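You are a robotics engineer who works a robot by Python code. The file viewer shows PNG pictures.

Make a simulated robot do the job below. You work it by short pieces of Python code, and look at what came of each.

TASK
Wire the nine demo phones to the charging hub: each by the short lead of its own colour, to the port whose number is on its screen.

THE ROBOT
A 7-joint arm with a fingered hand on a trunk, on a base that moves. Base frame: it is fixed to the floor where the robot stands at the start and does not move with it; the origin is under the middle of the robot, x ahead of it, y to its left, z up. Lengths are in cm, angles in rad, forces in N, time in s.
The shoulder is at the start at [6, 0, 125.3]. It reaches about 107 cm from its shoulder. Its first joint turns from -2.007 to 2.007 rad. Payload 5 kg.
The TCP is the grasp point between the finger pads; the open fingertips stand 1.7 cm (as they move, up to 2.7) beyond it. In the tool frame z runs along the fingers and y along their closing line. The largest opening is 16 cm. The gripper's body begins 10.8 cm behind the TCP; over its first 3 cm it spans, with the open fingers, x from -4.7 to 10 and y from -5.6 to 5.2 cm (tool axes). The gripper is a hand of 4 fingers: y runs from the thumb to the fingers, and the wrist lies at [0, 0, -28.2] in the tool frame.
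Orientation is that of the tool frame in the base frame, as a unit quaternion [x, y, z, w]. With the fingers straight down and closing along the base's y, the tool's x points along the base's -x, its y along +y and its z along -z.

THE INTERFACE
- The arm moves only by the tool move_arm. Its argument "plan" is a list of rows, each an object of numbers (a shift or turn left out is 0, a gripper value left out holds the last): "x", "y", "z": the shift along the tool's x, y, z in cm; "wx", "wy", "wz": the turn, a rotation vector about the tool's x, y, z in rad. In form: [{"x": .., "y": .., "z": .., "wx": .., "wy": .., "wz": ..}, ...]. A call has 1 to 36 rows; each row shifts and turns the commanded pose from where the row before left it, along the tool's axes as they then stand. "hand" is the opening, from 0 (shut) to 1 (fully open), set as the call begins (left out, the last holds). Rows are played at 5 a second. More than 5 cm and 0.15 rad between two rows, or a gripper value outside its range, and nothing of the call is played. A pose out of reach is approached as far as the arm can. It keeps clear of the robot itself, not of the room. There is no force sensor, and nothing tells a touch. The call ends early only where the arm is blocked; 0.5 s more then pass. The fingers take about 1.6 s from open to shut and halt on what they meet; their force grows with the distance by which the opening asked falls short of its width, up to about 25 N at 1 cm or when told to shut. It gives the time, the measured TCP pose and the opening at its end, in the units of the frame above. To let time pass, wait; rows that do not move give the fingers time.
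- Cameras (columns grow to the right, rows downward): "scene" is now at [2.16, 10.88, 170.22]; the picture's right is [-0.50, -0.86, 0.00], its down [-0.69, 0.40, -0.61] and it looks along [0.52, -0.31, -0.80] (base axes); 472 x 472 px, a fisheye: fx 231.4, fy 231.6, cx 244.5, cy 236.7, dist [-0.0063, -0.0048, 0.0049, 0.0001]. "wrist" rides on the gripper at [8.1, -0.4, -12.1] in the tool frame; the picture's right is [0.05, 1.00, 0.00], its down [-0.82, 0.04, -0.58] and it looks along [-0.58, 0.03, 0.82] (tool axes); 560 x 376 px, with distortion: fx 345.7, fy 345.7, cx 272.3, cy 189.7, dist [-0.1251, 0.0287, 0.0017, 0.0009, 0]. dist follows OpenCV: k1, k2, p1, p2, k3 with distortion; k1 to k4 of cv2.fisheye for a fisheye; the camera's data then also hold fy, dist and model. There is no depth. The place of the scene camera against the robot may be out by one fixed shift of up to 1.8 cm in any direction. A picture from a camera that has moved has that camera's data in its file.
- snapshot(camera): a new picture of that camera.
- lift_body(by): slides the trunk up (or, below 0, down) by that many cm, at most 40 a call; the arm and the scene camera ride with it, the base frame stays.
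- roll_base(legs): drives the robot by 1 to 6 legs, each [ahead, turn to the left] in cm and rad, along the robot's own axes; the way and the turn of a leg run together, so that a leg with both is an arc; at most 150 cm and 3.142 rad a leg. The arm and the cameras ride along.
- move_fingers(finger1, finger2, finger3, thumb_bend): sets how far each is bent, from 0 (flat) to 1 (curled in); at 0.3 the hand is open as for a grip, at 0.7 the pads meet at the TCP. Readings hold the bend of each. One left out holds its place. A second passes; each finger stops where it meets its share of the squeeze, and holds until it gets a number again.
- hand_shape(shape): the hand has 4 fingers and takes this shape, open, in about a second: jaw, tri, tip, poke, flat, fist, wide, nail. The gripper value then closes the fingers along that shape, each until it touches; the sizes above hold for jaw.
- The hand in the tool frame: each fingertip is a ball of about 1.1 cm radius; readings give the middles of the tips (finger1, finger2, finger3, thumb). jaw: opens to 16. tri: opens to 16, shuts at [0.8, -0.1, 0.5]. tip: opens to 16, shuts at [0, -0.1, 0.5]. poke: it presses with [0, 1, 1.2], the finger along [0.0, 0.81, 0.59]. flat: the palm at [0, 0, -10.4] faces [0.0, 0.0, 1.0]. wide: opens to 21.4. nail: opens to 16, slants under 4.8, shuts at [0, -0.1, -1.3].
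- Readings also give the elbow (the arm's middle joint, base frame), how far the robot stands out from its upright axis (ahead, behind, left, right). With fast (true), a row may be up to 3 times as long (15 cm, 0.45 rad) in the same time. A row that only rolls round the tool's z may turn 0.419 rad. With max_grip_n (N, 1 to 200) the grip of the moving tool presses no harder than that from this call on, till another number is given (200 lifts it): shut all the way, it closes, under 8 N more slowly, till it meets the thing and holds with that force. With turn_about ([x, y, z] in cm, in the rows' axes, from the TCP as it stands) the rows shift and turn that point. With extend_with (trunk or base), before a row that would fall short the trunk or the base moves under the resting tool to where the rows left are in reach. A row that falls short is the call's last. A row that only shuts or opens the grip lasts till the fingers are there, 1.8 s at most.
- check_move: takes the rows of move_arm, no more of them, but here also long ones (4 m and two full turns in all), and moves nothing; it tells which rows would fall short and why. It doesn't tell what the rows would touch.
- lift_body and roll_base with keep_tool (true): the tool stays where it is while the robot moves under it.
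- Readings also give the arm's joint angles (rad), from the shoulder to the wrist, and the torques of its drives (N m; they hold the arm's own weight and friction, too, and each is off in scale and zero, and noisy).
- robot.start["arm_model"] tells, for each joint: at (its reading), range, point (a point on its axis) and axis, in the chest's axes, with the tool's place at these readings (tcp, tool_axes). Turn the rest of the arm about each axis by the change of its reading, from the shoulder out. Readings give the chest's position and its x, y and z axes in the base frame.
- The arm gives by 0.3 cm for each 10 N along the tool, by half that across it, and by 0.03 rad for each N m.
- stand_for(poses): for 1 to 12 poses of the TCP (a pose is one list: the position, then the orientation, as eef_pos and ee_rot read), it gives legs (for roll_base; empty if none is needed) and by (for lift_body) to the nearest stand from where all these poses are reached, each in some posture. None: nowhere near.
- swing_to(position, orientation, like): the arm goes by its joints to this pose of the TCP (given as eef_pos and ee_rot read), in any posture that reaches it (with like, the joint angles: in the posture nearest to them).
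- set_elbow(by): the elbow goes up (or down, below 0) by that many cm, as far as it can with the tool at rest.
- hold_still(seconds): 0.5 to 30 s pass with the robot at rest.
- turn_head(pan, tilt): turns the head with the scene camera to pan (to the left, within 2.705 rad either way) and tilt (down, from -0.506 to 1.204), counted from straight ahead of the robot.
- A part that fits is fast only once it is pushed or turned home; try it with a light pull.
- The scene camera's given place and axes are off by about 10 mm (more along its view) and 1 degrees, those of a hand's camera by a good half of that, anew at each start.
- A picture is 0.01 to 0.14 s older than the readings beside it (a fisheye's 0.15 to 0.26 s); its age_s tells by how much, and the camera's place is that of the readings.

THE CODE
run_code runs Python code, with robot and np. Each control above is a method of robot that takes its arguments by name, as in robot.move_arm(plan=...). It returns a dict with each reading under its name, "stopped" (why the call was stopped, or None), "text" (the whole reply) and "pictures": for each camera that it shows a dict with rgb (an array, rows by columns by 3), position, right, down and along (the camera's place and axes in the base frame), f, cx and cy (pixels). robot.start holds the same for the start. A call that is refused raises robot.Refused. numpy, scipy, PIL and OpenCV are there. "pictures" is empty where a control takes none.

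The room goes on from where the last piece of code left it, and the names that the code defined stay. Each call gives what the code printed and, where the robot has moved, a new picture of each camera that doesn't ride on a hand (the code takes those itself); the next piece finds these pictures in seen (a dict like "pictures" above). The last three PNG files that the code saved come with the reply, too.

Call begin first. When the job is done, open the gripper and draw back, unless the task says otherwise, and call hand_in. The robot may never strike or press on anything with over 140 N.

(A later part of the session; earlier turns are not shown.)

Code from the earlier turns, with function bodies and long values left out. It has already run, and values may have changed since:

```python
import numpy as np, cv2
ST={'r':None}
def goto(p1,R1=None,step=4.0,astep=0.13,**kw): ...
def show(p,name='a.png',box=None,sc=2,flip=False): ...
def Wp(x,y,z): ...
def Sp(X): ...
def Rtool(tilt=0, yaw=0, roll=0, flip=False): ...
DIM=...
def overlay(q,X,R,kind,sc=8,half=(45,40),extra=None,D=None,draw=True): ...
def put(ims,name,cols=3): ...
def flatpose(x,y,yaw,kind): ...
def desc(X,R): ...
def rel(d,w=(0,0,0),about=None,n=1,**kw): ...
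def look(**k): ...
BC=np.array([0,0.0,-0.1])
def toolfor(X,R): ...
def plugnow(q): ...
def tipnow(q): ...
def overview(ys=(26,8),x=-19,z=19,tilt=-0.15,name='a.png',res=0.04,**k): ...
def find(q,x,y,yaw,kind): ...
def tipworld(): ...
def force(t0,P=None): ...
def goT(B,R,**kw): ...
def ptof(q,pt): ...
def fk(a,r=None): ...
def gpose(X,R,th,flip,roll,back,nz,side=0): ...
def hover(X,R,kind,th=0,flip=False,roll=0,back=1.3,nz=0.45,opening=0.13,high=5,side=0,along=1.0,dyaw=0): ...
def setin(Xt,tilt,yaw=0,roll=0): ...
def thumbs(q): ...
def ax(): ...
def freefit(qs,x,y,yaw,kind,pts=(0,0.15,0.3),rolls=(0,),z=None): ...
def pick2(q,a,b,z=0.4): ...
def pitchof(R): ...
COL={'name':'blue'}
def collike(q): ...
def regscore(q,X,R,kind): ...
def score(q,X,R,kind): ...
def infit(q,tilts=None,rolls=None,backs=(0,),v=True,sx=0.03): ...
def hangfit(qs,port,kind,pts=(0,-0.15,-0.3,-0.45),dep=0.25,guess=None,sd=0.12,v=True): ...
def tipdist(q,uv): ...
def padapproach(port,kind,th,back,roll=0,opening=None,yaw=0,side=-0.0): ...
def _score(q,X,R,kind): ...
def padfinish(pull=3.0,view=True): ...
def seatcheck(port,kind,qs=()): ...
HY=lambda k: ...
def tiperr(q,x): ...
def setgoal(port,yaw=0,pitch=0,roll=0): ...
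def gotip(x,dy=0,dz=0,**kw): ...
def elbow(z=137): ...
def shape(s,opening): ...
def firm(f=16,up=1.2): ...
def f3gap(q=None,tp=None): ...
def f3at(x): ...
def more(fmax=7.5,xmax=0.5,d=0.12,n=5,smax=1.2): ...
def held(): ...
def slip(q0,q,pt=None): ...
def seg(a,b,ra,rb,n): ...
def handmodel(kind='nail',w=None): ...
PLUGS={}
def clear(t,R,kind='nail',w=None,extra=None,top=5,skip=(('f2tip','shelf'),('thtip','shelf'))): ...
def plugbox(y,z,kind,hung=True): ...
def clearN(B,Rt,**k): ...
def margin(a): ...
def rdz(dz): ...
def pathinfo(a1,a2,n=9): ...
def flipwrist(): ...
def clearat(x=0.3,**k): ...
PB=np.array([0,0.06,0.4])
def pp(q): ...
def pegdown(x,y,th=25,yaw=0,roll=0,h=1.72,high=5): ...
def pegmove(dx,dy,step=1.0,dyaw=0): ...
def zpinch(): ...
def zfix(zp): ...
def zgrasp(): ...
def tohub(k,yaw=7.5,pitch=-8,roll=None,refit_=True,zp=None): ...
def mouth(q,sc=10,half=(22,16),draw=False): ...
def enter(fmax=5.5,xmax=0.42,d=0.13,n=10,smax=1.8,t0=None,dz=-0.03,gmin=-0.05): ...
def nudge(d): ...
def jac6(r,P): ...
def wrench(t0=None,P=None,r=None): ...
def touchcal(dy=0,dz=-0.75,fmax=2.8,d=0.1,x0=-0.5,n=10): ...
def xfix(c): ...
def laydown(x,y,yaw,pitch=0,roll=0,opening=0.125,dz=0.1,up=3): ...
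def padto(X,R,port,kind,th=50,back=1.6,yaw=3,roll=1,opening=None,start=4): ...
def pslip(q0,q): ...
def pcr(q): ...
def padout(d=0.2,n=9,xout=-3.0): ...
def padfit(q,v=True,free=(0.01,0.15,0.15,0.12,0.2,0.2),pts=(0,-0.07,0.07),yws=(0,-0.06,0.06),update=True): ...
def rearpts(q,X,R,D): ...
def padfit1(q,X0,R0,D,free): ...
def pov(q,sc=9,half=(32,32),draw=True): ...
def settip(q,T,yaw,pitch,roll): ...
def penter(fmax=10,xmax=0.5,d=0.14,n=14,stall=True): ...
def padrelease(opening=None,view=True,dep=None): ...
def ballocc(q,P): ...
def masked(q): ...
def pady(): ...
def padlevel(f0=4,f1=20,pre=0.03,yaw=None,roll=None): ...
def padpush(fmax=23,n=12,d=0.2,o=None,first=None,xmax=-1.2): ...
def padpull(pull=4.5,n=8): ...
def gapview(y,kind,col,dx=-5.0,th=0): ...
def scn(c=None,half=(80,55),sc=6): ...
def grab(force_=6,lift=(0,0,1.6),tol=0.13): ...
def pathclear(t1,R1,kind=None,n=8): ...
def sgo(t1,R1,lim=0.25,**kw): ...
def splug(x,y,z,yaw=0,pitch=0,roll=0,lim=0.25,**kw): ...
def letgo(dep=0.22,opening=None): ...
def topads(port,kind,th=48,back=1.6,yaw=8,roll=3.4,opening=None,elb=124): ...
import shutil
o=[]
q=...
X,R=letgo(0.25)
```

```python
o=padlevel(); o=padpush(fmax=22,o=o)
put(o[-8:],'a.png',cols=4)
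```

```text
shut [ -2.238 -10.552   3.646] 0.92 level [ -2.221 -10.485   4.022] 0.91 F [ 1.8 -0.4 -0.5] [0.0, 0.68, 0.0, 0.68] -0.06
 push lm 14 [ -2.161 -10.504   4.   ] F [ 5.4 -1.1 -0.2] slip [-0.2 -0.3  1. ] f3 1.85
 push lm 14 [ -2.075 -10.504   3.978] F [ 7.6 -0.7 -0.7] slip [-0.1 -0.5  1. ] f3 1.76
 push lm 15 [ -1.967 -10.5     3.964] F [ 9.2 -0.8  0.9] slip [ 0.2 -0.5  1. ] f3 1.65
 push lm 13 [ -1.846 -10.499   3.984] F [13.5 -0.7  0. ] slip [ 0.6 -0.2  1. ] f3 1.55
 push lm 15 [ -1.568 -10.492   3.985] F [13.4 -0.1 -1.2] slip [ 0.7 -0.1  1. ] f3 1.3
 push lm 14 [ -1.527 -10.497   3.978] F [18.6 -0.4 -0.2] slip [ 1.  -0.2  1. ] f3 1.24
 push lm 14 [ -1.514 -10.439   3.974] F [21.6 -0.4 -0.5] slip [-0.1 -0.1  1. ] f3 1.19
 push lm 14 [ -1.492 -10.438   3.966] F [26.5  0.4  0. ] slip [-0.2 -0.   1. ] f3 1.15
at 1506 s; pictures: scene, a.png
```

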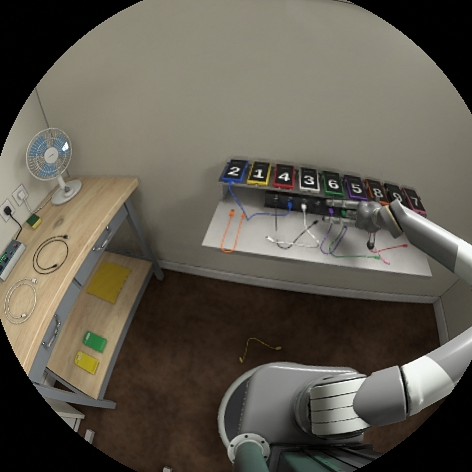

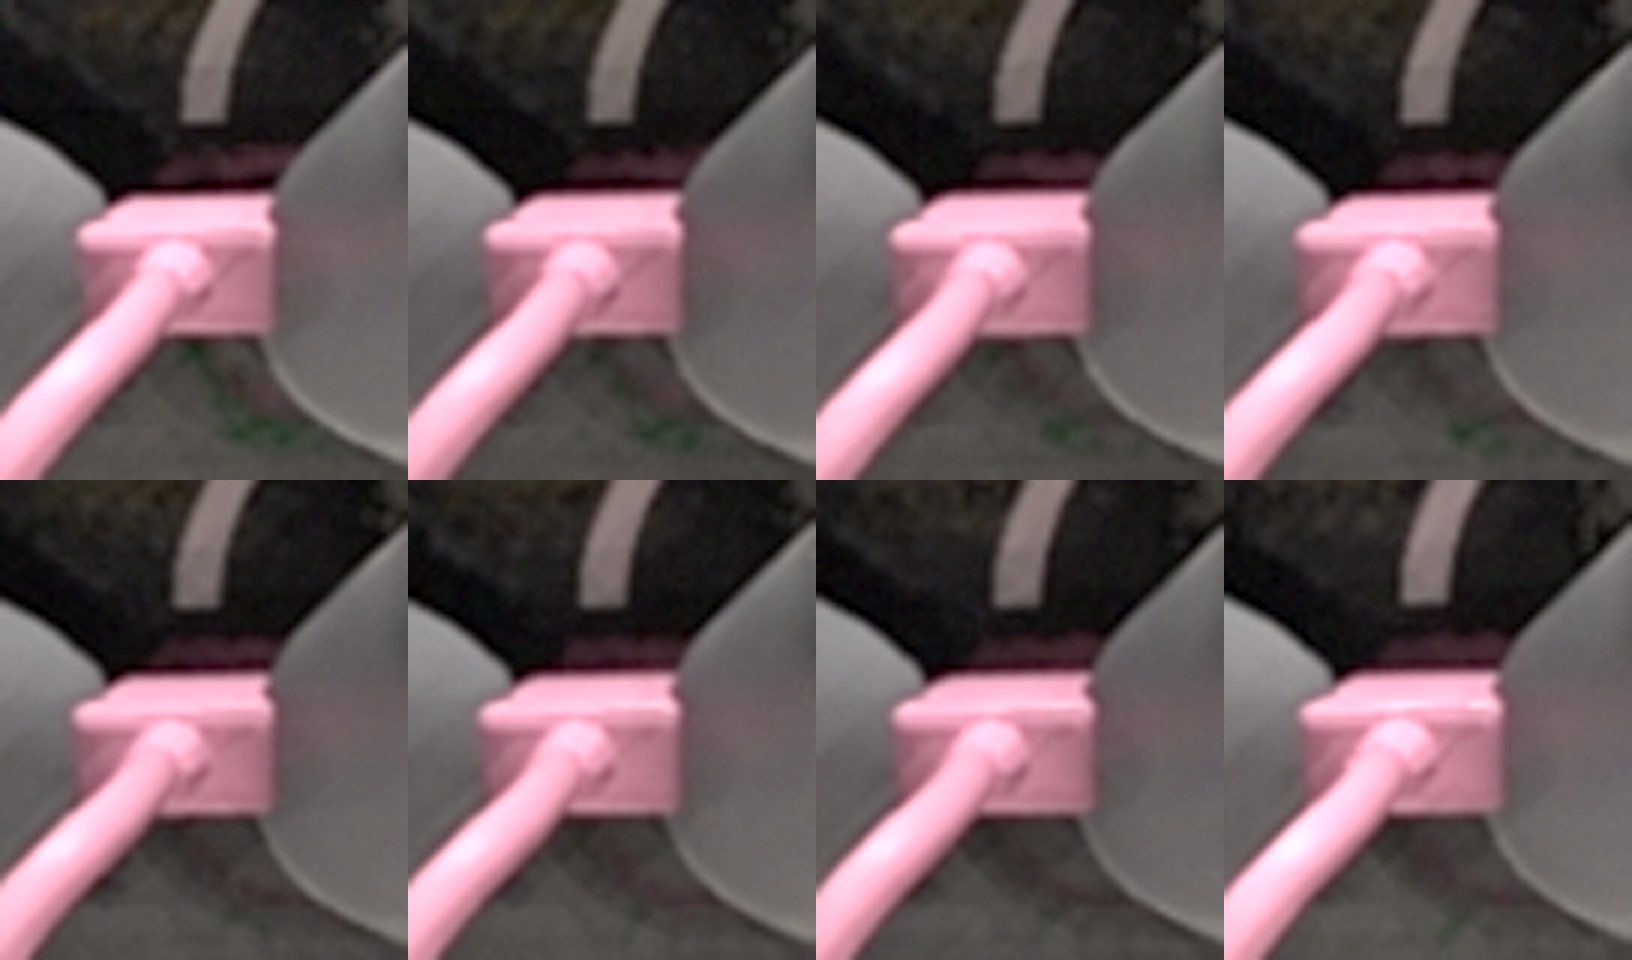

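```python
padpull(); padrelease(); PLUGS['H7']=plugbox(HY(7),4,'B',False); PLUGS['H7r']=((-3.4,-10.7,3.65),(-2.3,-10.1,4.3))
shutil.copy('a.png','c.png')
goT(Wp(-10,-12,16),Rtool(np.radians(10),0,0))
qs=overview(ys=(-8,-25),name='a.png',res=0.04)
```

```text
back -0.7 [ -1.528 -10.43    3.977] F [ 8.8 -1.4  0.8]
 back -0.43 [ -1.598 -10.438   3.993] F [ 2.3 -0.7 -1.7]
 back -0.22 [ -1.666 -10.403   3.975] F [-6.3 -0.5 -0.6]
hang depth 0.85 pos [ -0.057 -10.423   4.029] yaw 0.8 pitch(down+) -0.1 roll 0.4 2.6
at 1520 s; pictures: scene, b.png, c.png, a.png
```

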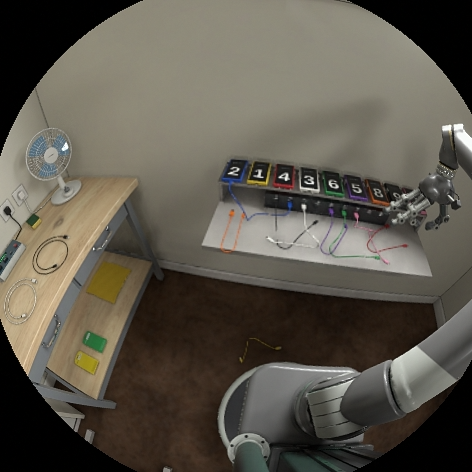

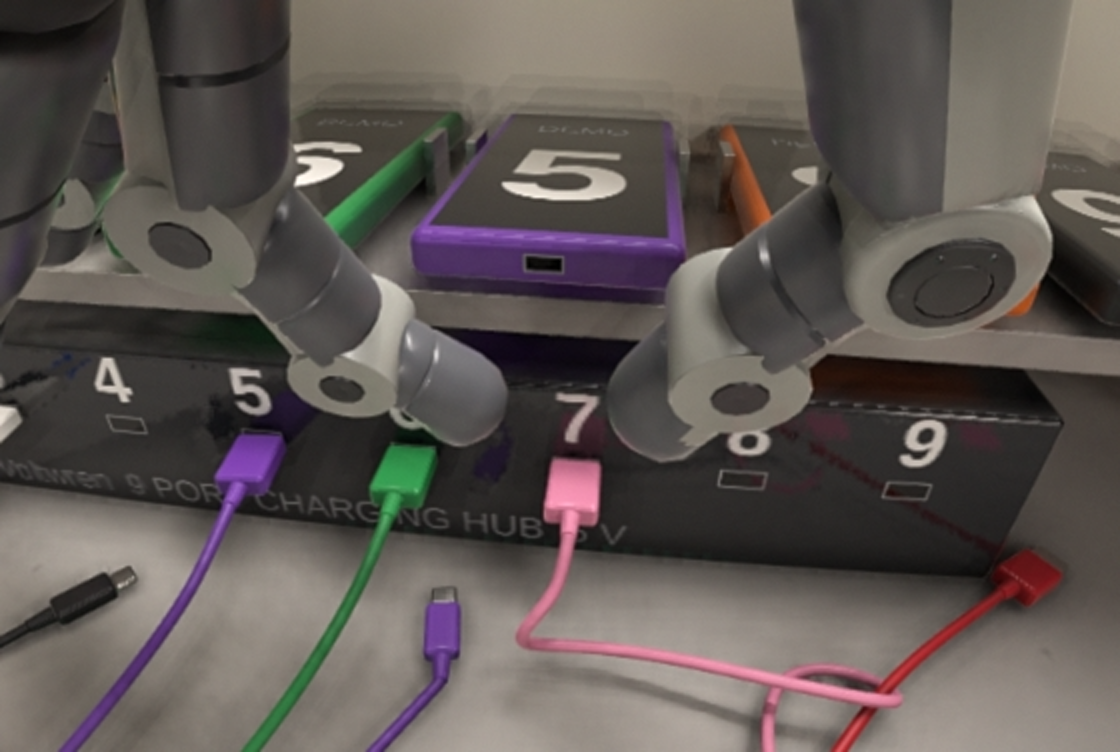

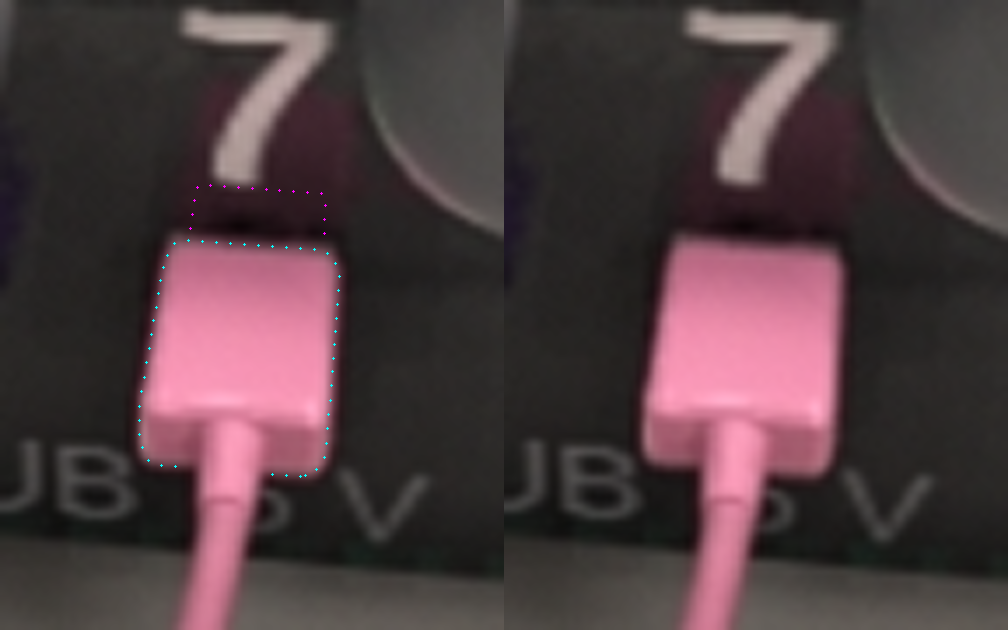

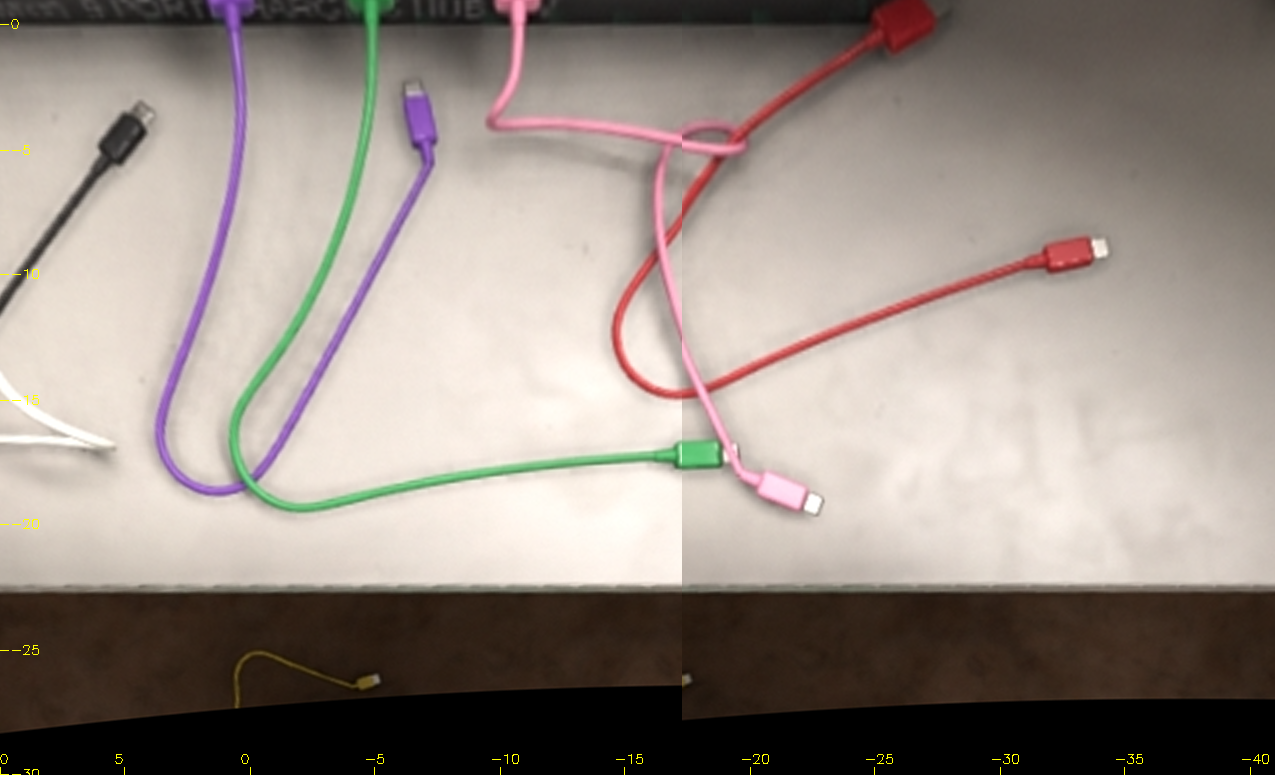

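```python
PLUGS['H3r']=((-3.4,10.1,3.65),(-2.3,10.7,4.3))
ST['G']=dict(kind='B'); setin([-1.678,-0.041,0.546],15,0.3,0.7)
def cl(k,yaw,pitch,roll,x=0.3,top=4):
    setgoal((HY(k),4.0),yaw,pitch,roll); G=ST['G']; R=G['Rg']
    return clear(*toolfor(Wp(x,*G['port'])-R[:,0]*DIM['B']['l'],R),'nail',0.73,top=top)
for a in [(6,-9,0.5),(6,-7,0.5),(6,-5,0),(6,-7,-1.5),(6.5,-4,-1.5)]: print(a,cl(4,*a))
COL['name']='red'; X,R=find(qs[-1],-9.1,-33.6,-76,'S')
ST['G']=dict(kind='S'); B,Rt=gpose(X,R,8,False,1,1.35,0.2); print(clearN(B,Rt,w=1.6),clearN(B+[0,0,3],Rt,w=1.6))
print(BC,DIM)
```

```text
(6, -9, 0.5) [(0.02, 'th', 'H5'), (0.02, 'thtip', 'H5'), (0.22, 'th', 'H5r'), (0.22, 'thtip', 'H5r')]
(6, -7, 0.5) [(0.12, 'th', 'H5'), (0.12, 'thtip', 'H5'), (0.3, 'f3', 'hub'), (0.33, 'th', 'H5r')]
(6, -5, 0) [(0.22, 'f3', 'hub'), (0.25, 'th', 'H5'), (0.25, 'thtip', 'H5'), (0.48, 'th', 'H5r')]
(6, -7, -1.5) [(0.26, 'f3', 'hub'), (0.26, 'th', 'H5'), (0.26, 'thtip', 'H5'), (0.47, 'f2', 'H3r')]
(6.5, -4, -1.5) [(0.27, 'f3', 'hub'), (0.4, 'th', 'H5'), (0.4, 'thtip', 'H5'), (0.6, 'f2', 'H3')]
found pos [ -9.016 -33.585   0.309] yaw -72.4 pitch(down+) 10.7 roll 0.5 6.7
[(-0.31, 'f1', 'hub'), (0.29, 'f1', 'shelf'), (0.83, 'th', 'shelf'), (1.01, 'f3', 'upper'), (1.02, 'f2', 'shelf')] [(-0.8, 'f3', 'upper'), (-0.31, 'f1', 'hub'), (-0.2, 'f3', 'phones'), (0.93, 'f1', 'upper'), (1.66, 'f1', 'phones')]
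[ 0.   0.  -0.1] {'B': {'L': 2.2, 'W': 1.55, 'H': 0.8, 'r': 0.19, 'l': 0.91, 'w': 1.19, 'h': 0.45, 'rm': 0.04}, 'S': {'L': 1.95, 'W': 1.07, 'H': 0.62, 'r': 0.2, 'l': 0.72, 'w': 0.81, 'h': 0.27, 'rm': 0.08}}
at 1520 s; pictures: none, as the robot has not moved
```

```python
q=pegdown(-8.4,-28.0,th=20,yaw=0,h=1.72,high=5)
q=pegmove(-4.5,0); show(q,'a.png',flip=True)
q=pegmove(-3.3,0); show(q,'b.png',flip=True)
print(ST['r']['fingertips'])
```

```text
goto err [-0.37  0.48  0.07] 0.007
 peg 0 [ -8.213 -27.949   2.07 ] [-0.1  0.2 -0.4]
 peg 0 [ -8.518 -28.116   1.665] [ 0.1  0.3 -0.7]
 peg 0 [-13.032 -28.022   1.727] [ 1.3  0.6 -2.8]
 peg 1 [-16.229 -28.073   1.689] [ 1.4  0.5 -4.5]
[[3.0, 1.43, -3.87], [-0.07, 1.42, -3.96], [-2.97, 1.48, -4.02], [-0.01, 0.0, 0.33]]
at 1529 s; pictures: scene, a.png, b.png
```

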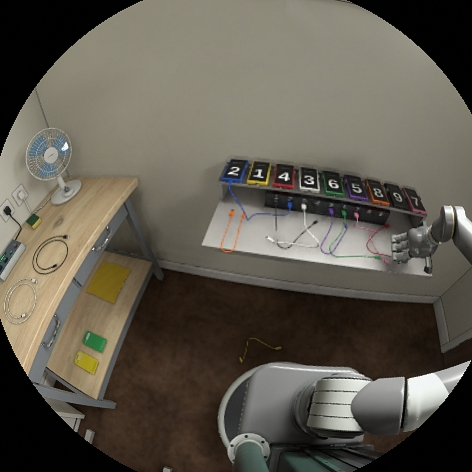

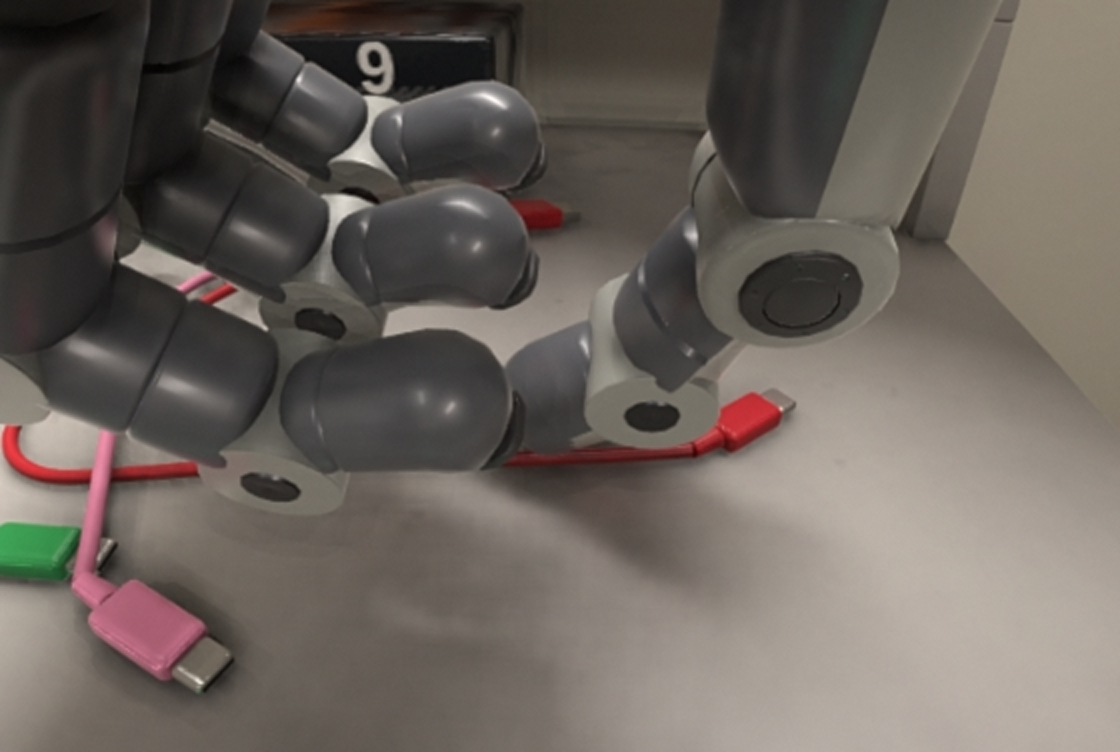

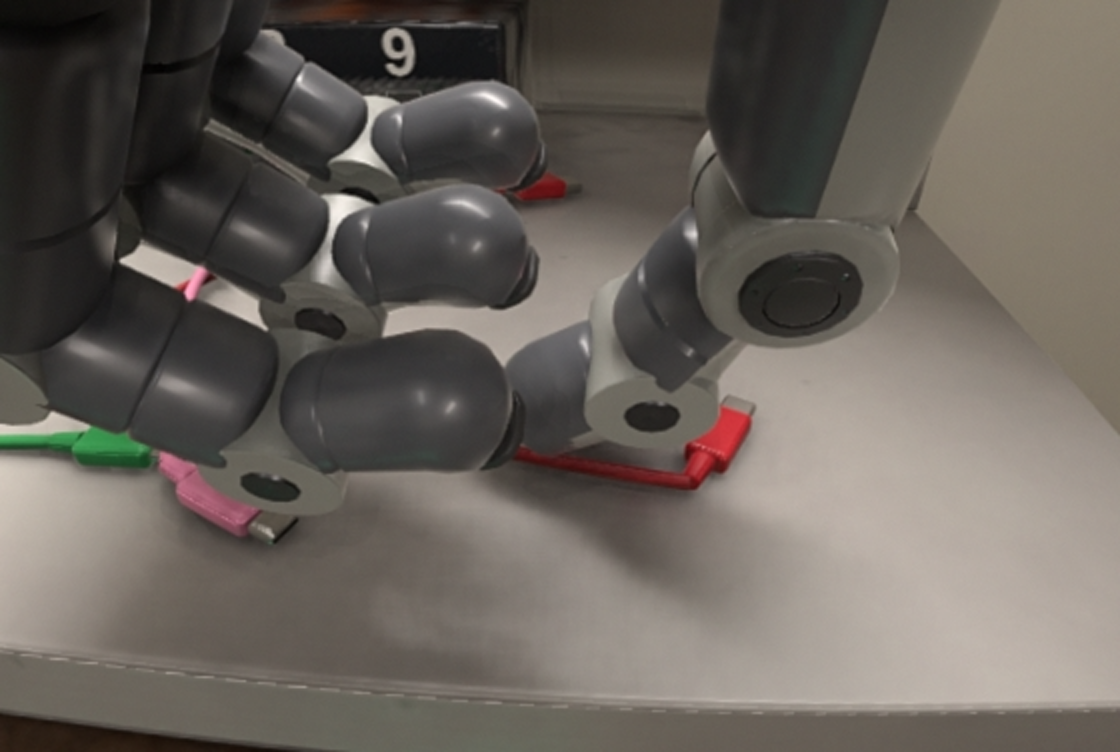

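```python
rel((0.5,0,1.5),n=1); rel((0,0,5),n=2)
goto(Wp(-6,-20,8),Rtool(np.radians(28),np.radians(20),0))
q=pegdown(-2.35,-20.0,th=29,yaw=20,h=1.75,high=0); show(q,'a.png',flip=True); print(ST['r']['joint angles'])
```

```text
peg 0 [ -2.415 -19.863   2.123] [ 0.3 -0.2 -0.5]
 peg 1 [ -2.245 -20.142   1.622] [ 0.8 -0.1 -1.3]
[1.361, 1.133, 1.484, 1.665, -1.401, 1.108, -1.96]
at 1534 s; pictures: scene, a.png
```

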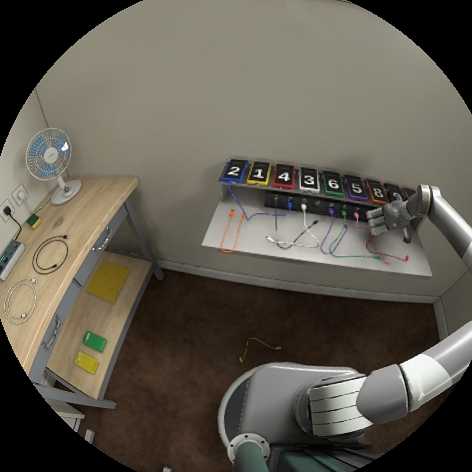

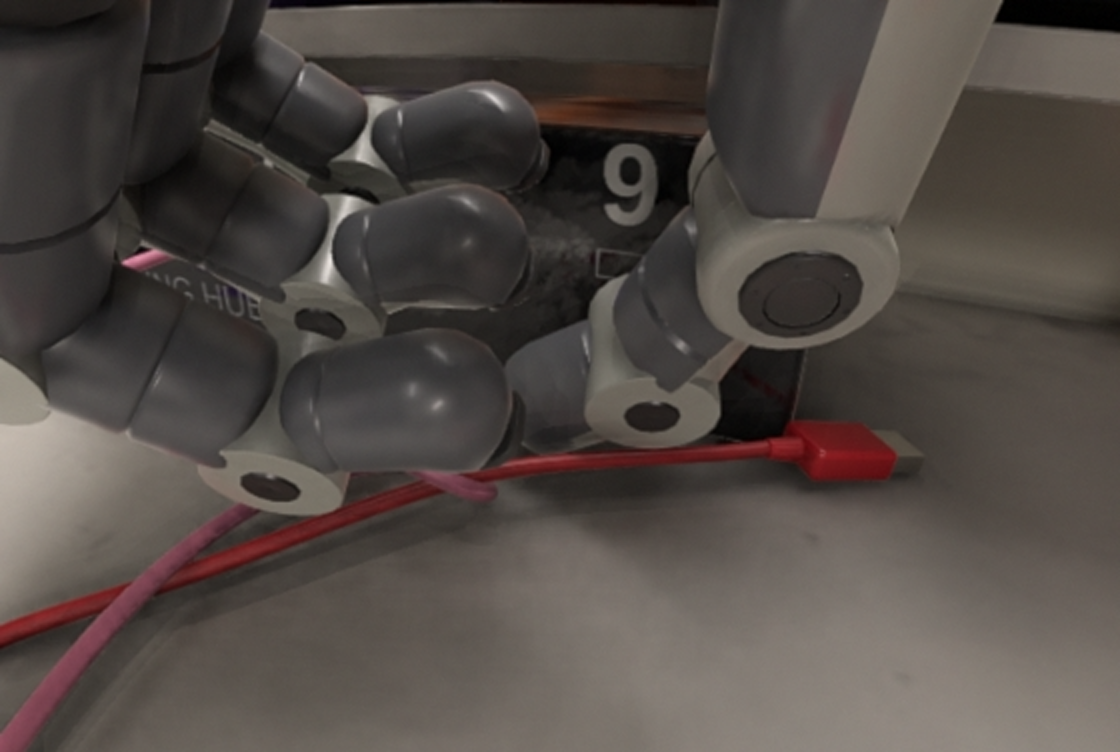

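```python
rel((0,0,0.08))
o=[]
for d in ((-1.2,-2.2),(-3.2,-2.0),(-3.2,-1.5)):
    q=pegmove(*d); o.append(np.ascontiguousarray(q['rgb'][::-1,::-1]))
put(o,'a.png',cols=2)
```

```text
peg 0 [ -3.568 -22.342   1.755] [-0.4  0.5 -0.2]
 peg 0 [ -6.806 -24.383   1.819] [-0.5  0.8 -0.5]
 peg 0 [-10.033 -25.842   1.8  ] [ 0.4  0.9 -2. ]
at 1539 s; pictures: scene, a.png
```

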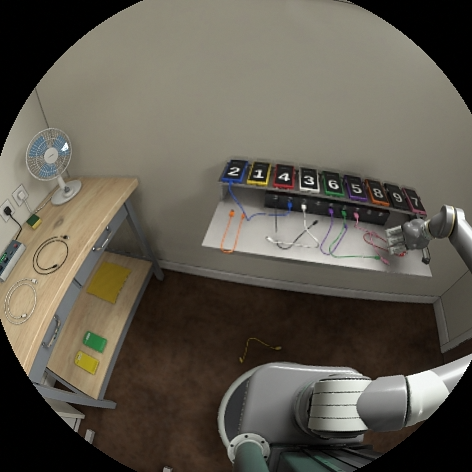

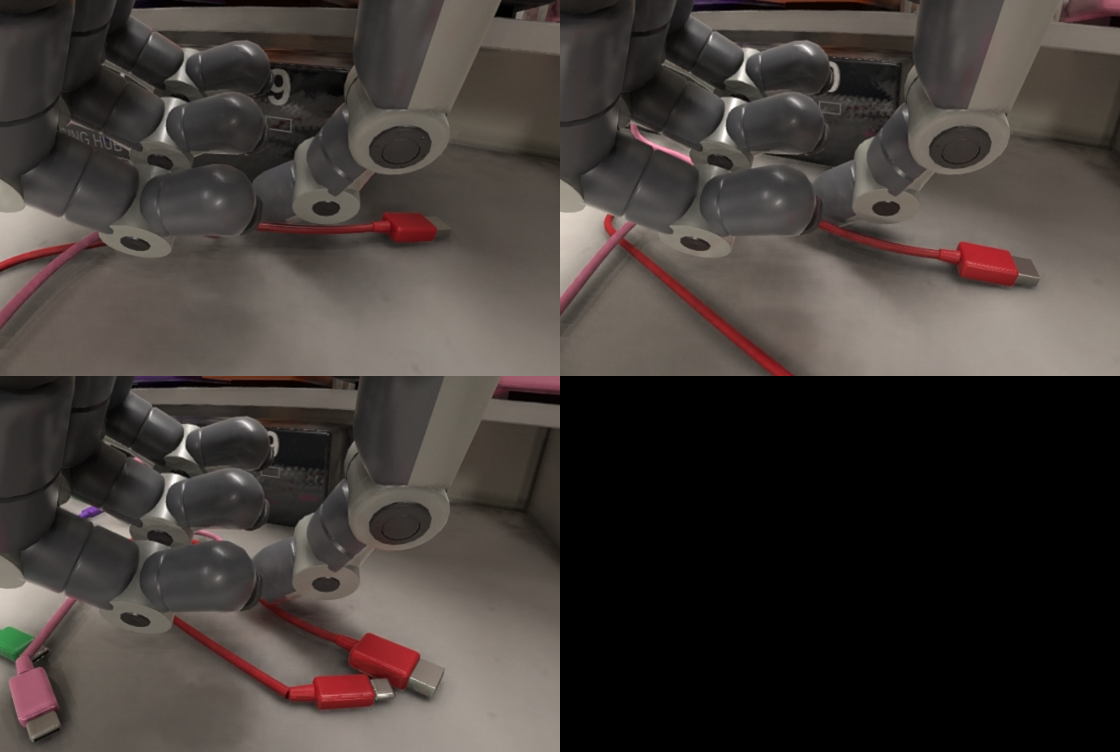

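```python
rel((0.6,0.3,1.5),n=1); rel((0,0,7),n=2); shape('nail',0.115)
qs=overview(ys=(-25,),name='a.png',res=0.03,y0=-44,y1=-6)
```

```text
at 1551 s; pictures: scene, a.png
```

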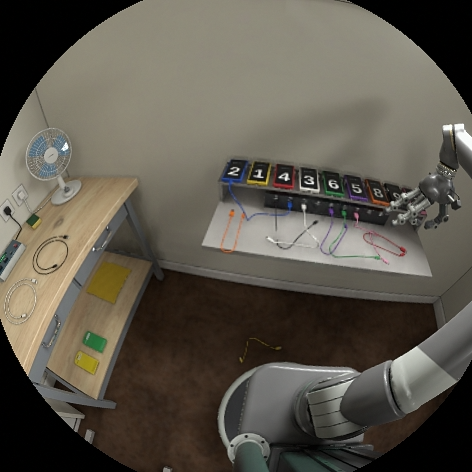

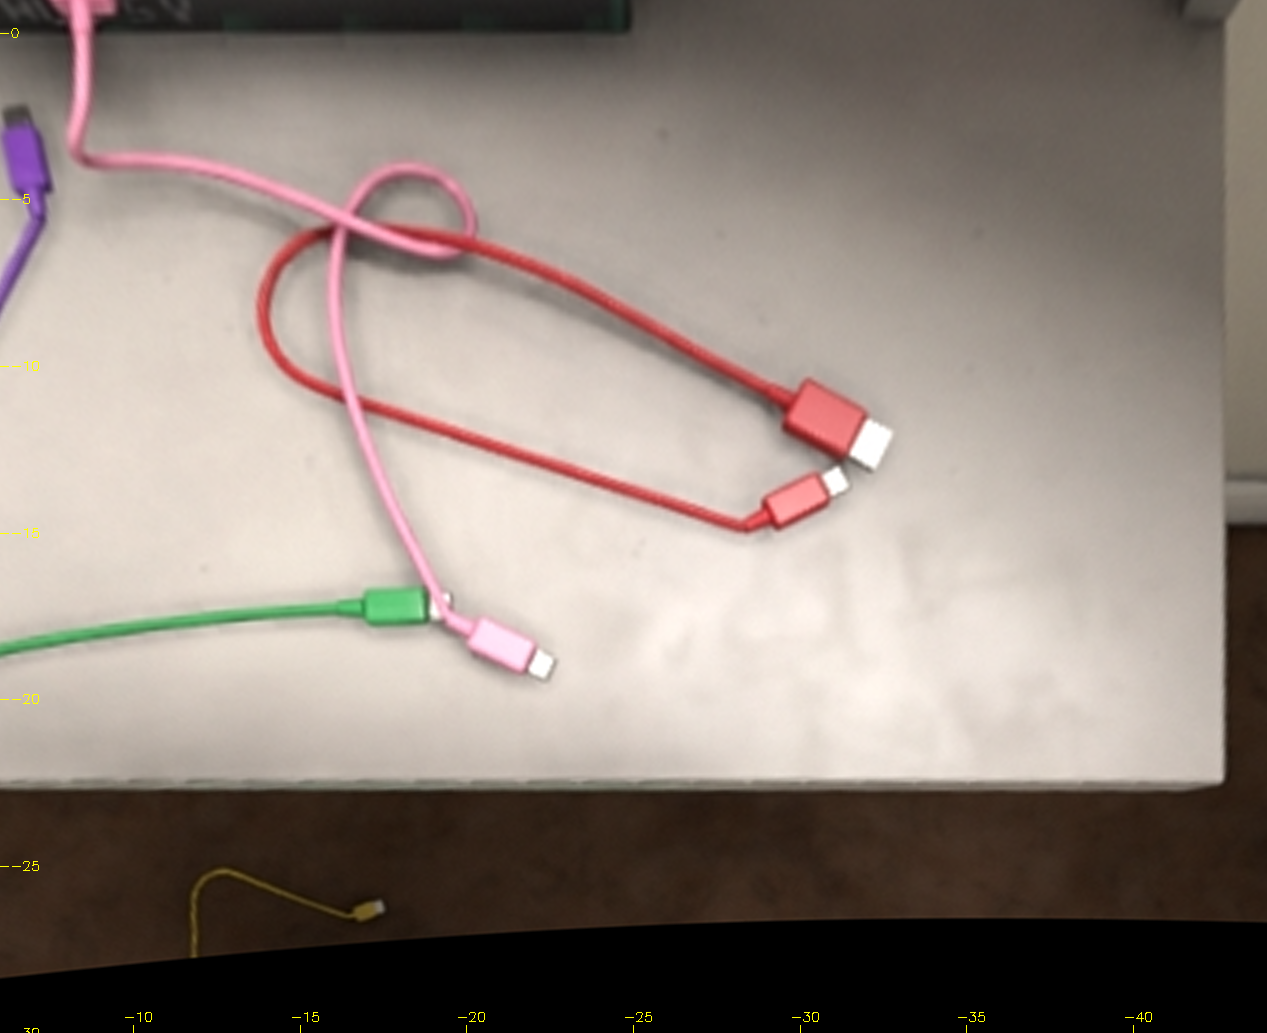

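```python
COL['name']='red'; Xr,Rr_=find(qs[-1],-12.1,-31.7,-120,'B')
q=pegdown(-12.2,-26.6,th=20,yaw=0,h=1.75,high=5)
q=pegmove(-3.5,0); show(q,'a.png',flip=True)
q=pegmove(-2.3,0); show(q,'b.png',flip=True)
```

```text
found pos [-12.173 -31.67    0.397] yaw -116.0 pitch(down+) 5.8 roll 0.3 5.3
 peg 0 [-12.16  -26.517   2.026] [-0.9  0.1  1.5]
 peg 0 [-12.053 -26.495   1.867] [-1.1 -0.1  0.9]
 peg 1 [-15.504 -26.563   1.786] [ 0.8  0.5 -1.8]
 peg 1 [-17.885 -26.614   1.803] [ 0.5  0.3 -2.1]
at 1559 s; pictures: scene, a.png, b.png
```

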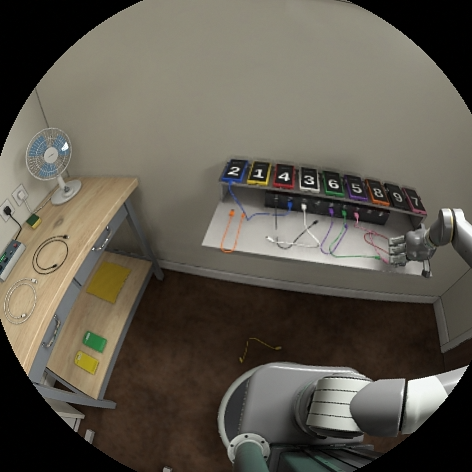

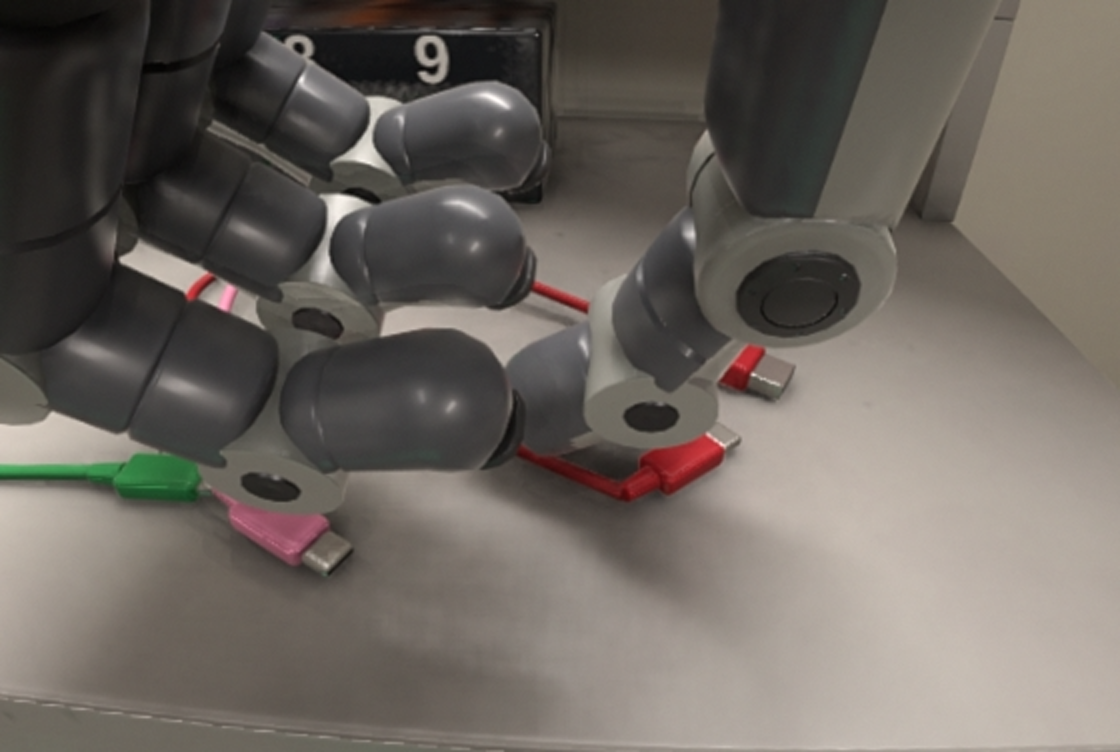

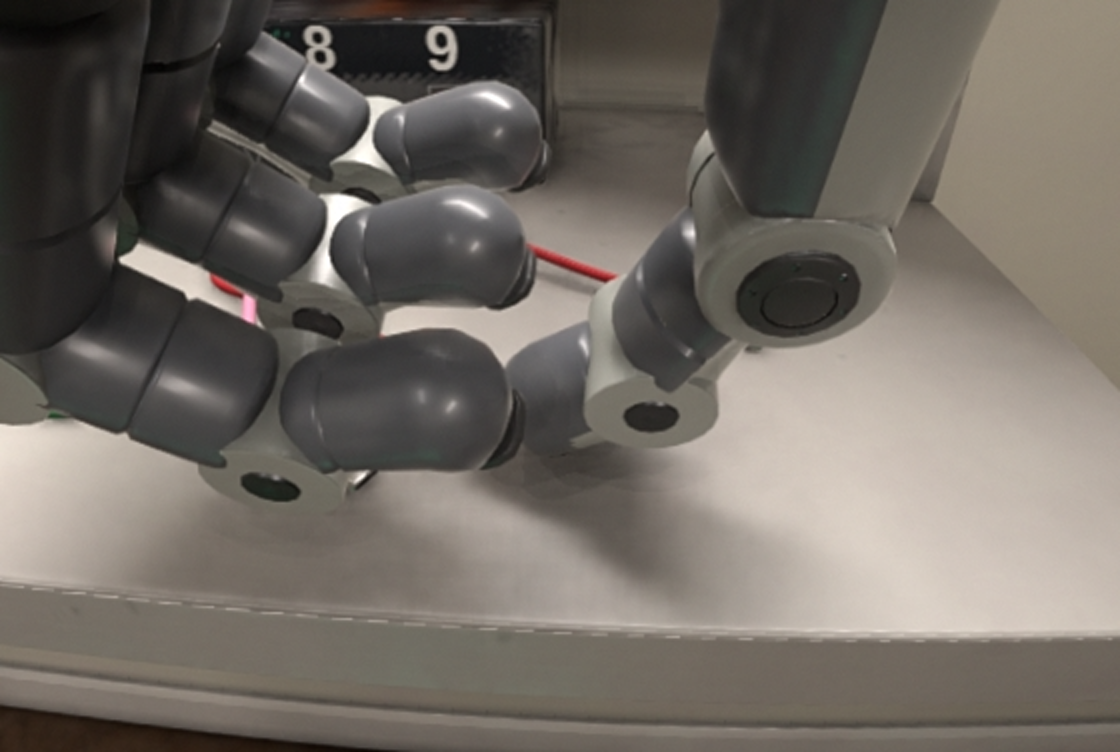

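```python
rel((0,0,2.0),n=1); rel((4.3,-0.3,0),n=2)
q=pegdown(-13.4,-26.9,th=20,yaw=0,h=1.6,high=0)
q=pegmove(-2.5,0,step=0.7); show(q,'a.png',flip=True)
z=ptof(q,PB)[2]
if z>1.66: rel((0,0,1.62-z))
q=pegmove(-2.0,0,step=0.7); show(q,'b.png',flip=True)
```

```text
peg 0 [-13.401 -26.916   2.044] [-0.5  0.6  1.2]
 peg 0 [-13.371 -26.71    1.721] [-0.8  0.4 -0.3]
 peg 1 [-15.851 -26.839   1.568] [ 0.4  0.4 -0.7]
 peg 1 [-17.881 -26.759   1.655] [ 1.1  0.3 -2.9]
at 1566 s; pictures: scene, a.png, b.png
```

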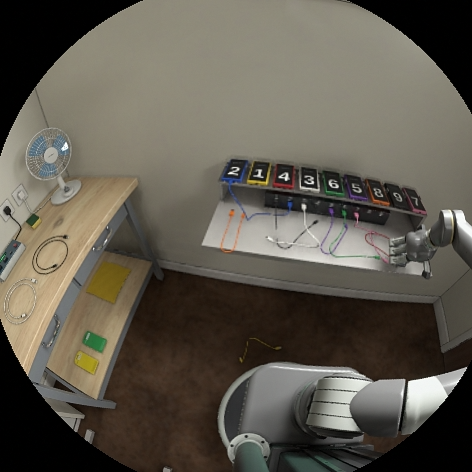

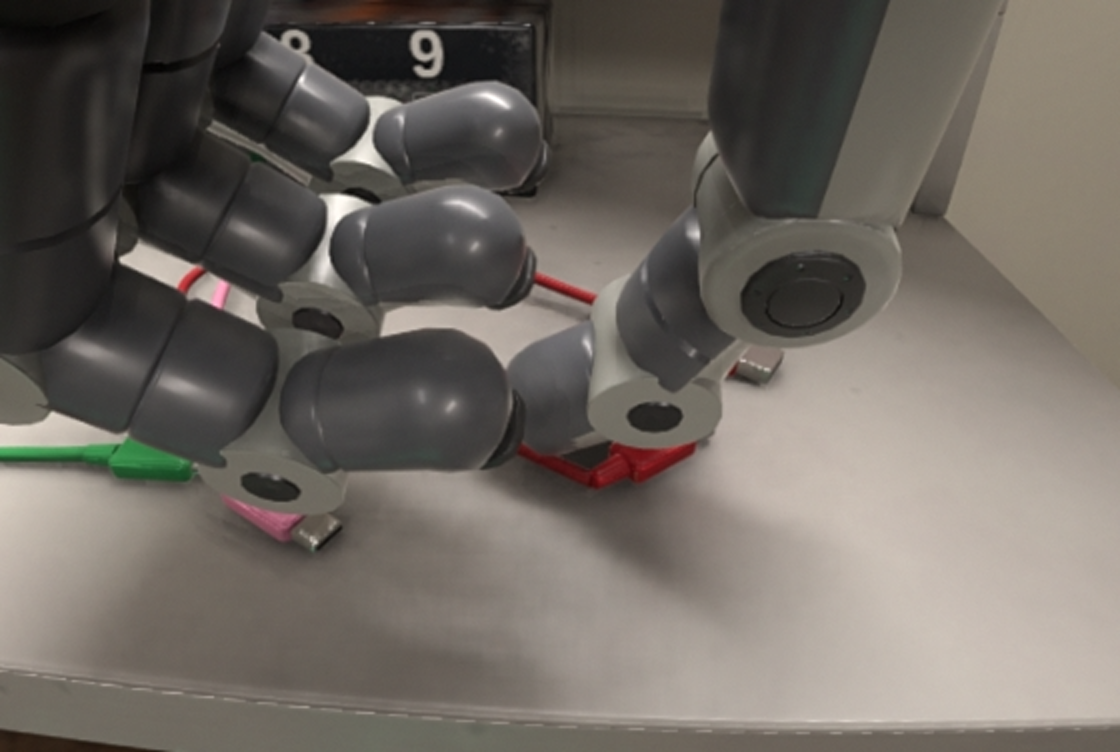

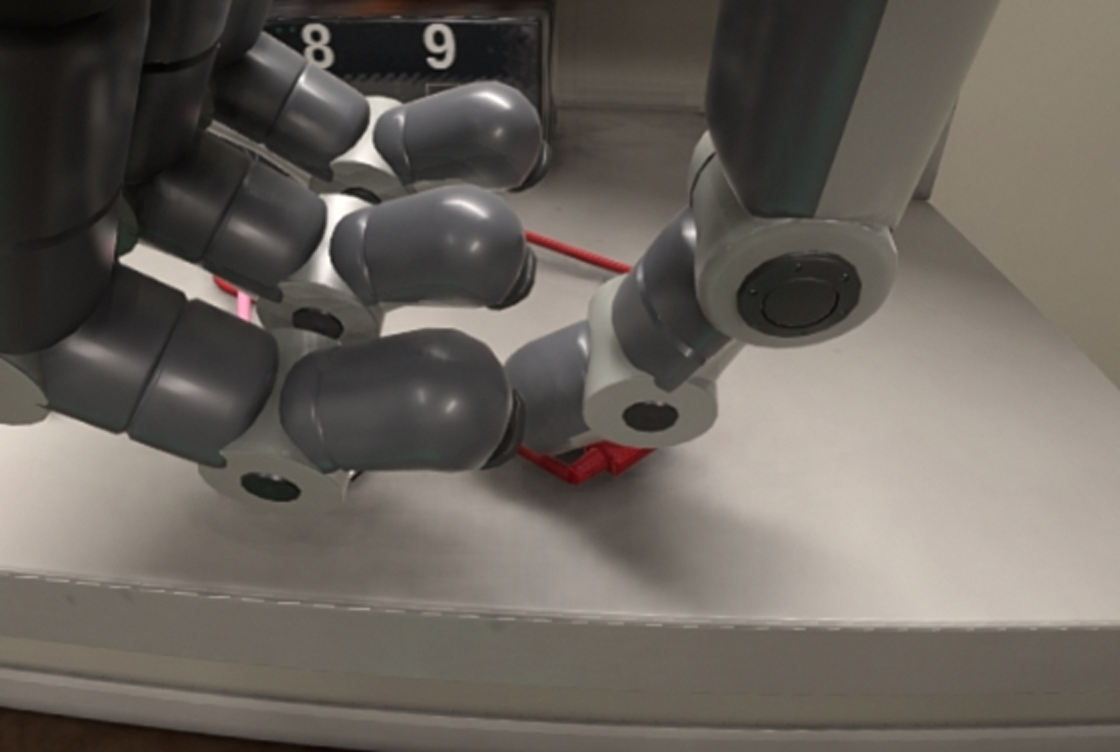

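```python
rel((0.2,0,1.8),n=1); rel((0,0,7),n=2); shape('nail',0.115); q=look(); show(q,'b.png',flip=True)
X,R=find(q,-12.1,-31.7,-118,'B')
ST['G']=dict(kind='B'); B,Rt=gpose(X,R,14,False,1.2,1.65,0.52)
for h in (0,1,2,3,4.5): print(h,clearN(B+[0,0,h],Rt,top=3))
put([overlay(q,X,R,'B',5,(70,50))],'a.png')
```

```text
found pos [-11.477 -31.689   0.396] yaw -138.5 pitch(down+) -7.4 roll 1.2 5.21
0 [(-1.12, 'palm', 'phones'), (-0.68, 'palm', 'upper'), (0.31, 'f1', 'shelf')]
1 [(-1.2, 'palm', 'phones'), (0.32, 'palm', 'upper'), (1.31, 'f1', 'shelf')]
2 [(-0.68, 'palm', 'phones'), (0.95, 'f1', 'upper'), (1.07, 'f1', 'phones')]
3 [(0.32, 'palm', 'phones'), (0.59, 'f1', 'upper'), (0.7, 'f1', 'phones')]
4.5 [(0.1, 'f1', 'upper'), (0.15, 'f1', 'phones'), (1.82, 'palm', 'phones')]
at 1571 s; pictures: scene, b.png, a.png
```

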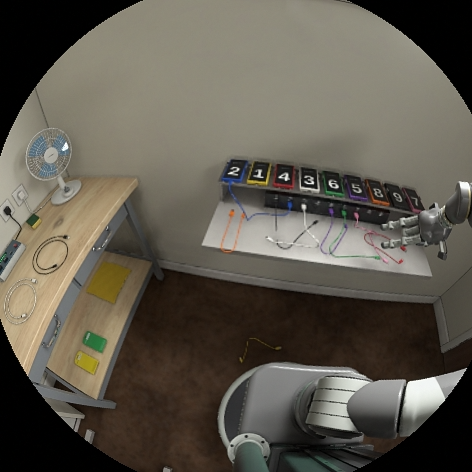

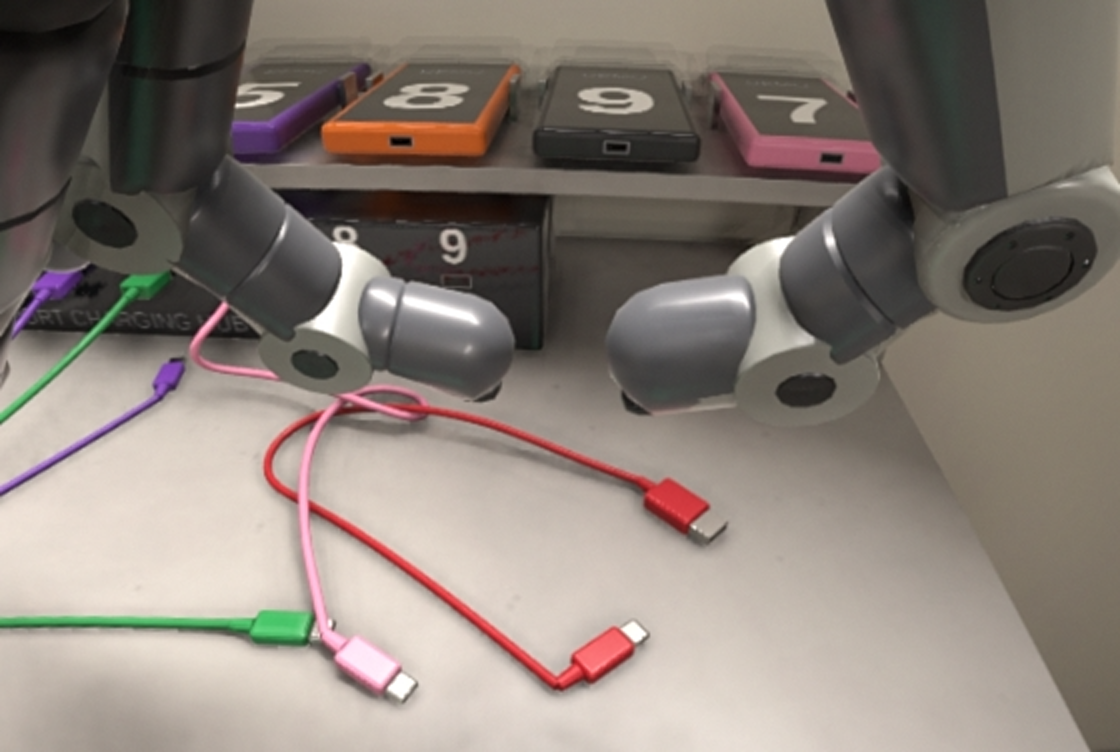

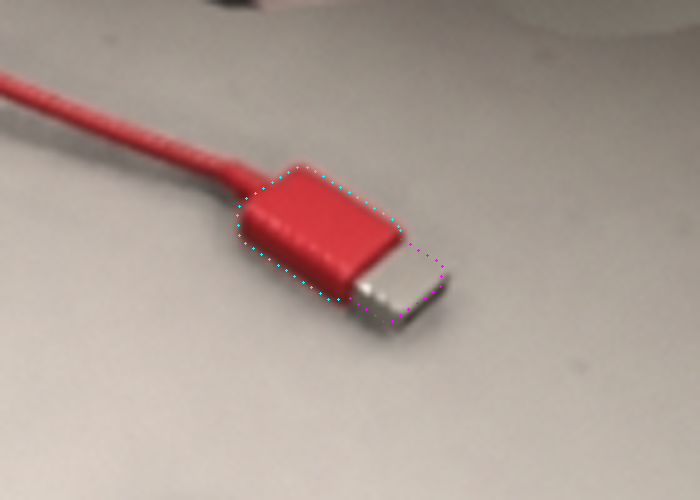

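```python
print(pick2(q,(580,668),(628,640),0.3))
for x,y,yw in((-11.5,-31.7,-138),(-12,-32,-125),(-12.3,-32.3,-115),(-12.5,-32.4,-100),(-13.2,-32.4,-120),(-14,-32,-138)):
    B,Rt=gpose(*flatpose(x,y,np.radians(yw),'B'),14,False,1.2,1.65,0.52)
    print(x,y,yw,[clearN(B+[0,0,h],Rt,top=1,skip=[(a,'shelf') for a in('f1','f2','f3','th','f2tip','thtip')])[0] for h in(0,1.5,3,4.5)])
```

```text
(np.float64(-16.836108751460408), np.float64(-29.009389653565307), np.float64(-54.158526643155255))
-11.5 -31.7 -138 [(-1.12, 'palm', 'phones'), (-1.18, 'palm', 'phones'), (0.32, 'palm', 'phones'), (0.09, 'f1', 'upper')]
-12 -32 -125 [(0.19, 'palm', 'phones'), (0.19, 'palm', 'phones'), (0.63, 'f1', 'upper'), (-0.05, 'f1', 'upper')]
-12.3 -32.3 -115 [(2.13, 'palm', 'phones'), (1.76, 'f1', 'upper'), (0.94, 'f1', 'upper'), (0.05, 'f1', 'upper')]
-12.5 -32.4 -100 [(3.08, 'f1', 'hub'), (2.35, 'f3', 'upper'), (1.39, 'f3', 'upper'), (0.42, 'f3', 'upper')]
-13.2 -32.4 -120 [(2.17, 'palm', 'phones'), (2.17, 'palm', 'phones'), (1.61, 'f1', 'upper'), (0.81, 'f1', 'upper')]
-14 -32 -138 [(0.55, 'palm', 'phones'), (0.55, 'palm', 'phones'), (1.11, 'palm', 'phones'), (2.29, 'palm', 'phones')]
at 1571 s; pictures: none, as the robot has not moved
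```

```python
q=pegdown(-7.3,-29.7,th=20,yaw=0,h=1.64,high=4)
q=pegmove(-3.0,0,step=0.7)
rel((1.0,0,1.5),n=1); rel((-3,0,6),n=2); shape('nail',0.115); q=look(); show(q,'b.png',flip=True)
X,R=find(q,-12.1,-32.2,-112,'B'); put([overlay(q,X,R,'B',5,(70,50))],'a.png')
```

```text
peg 0 [ -7.589 -29.838   1.845] [ 0.3  0.1 -0.3]
 peg 0 [ -7.159 -29.67    1.812] [ 1.3  0.2 -1.6]
 peg 0 [-10.149 -29.597   1.913] [ 1.6  0.5 -2.6]
found pos [-11.977 -31.696   0.394] yaw -123.4 pitch(down+) -1.4 roll 0.2 6.02
at 1584 s; pictures: scene, b.png, a.png
```

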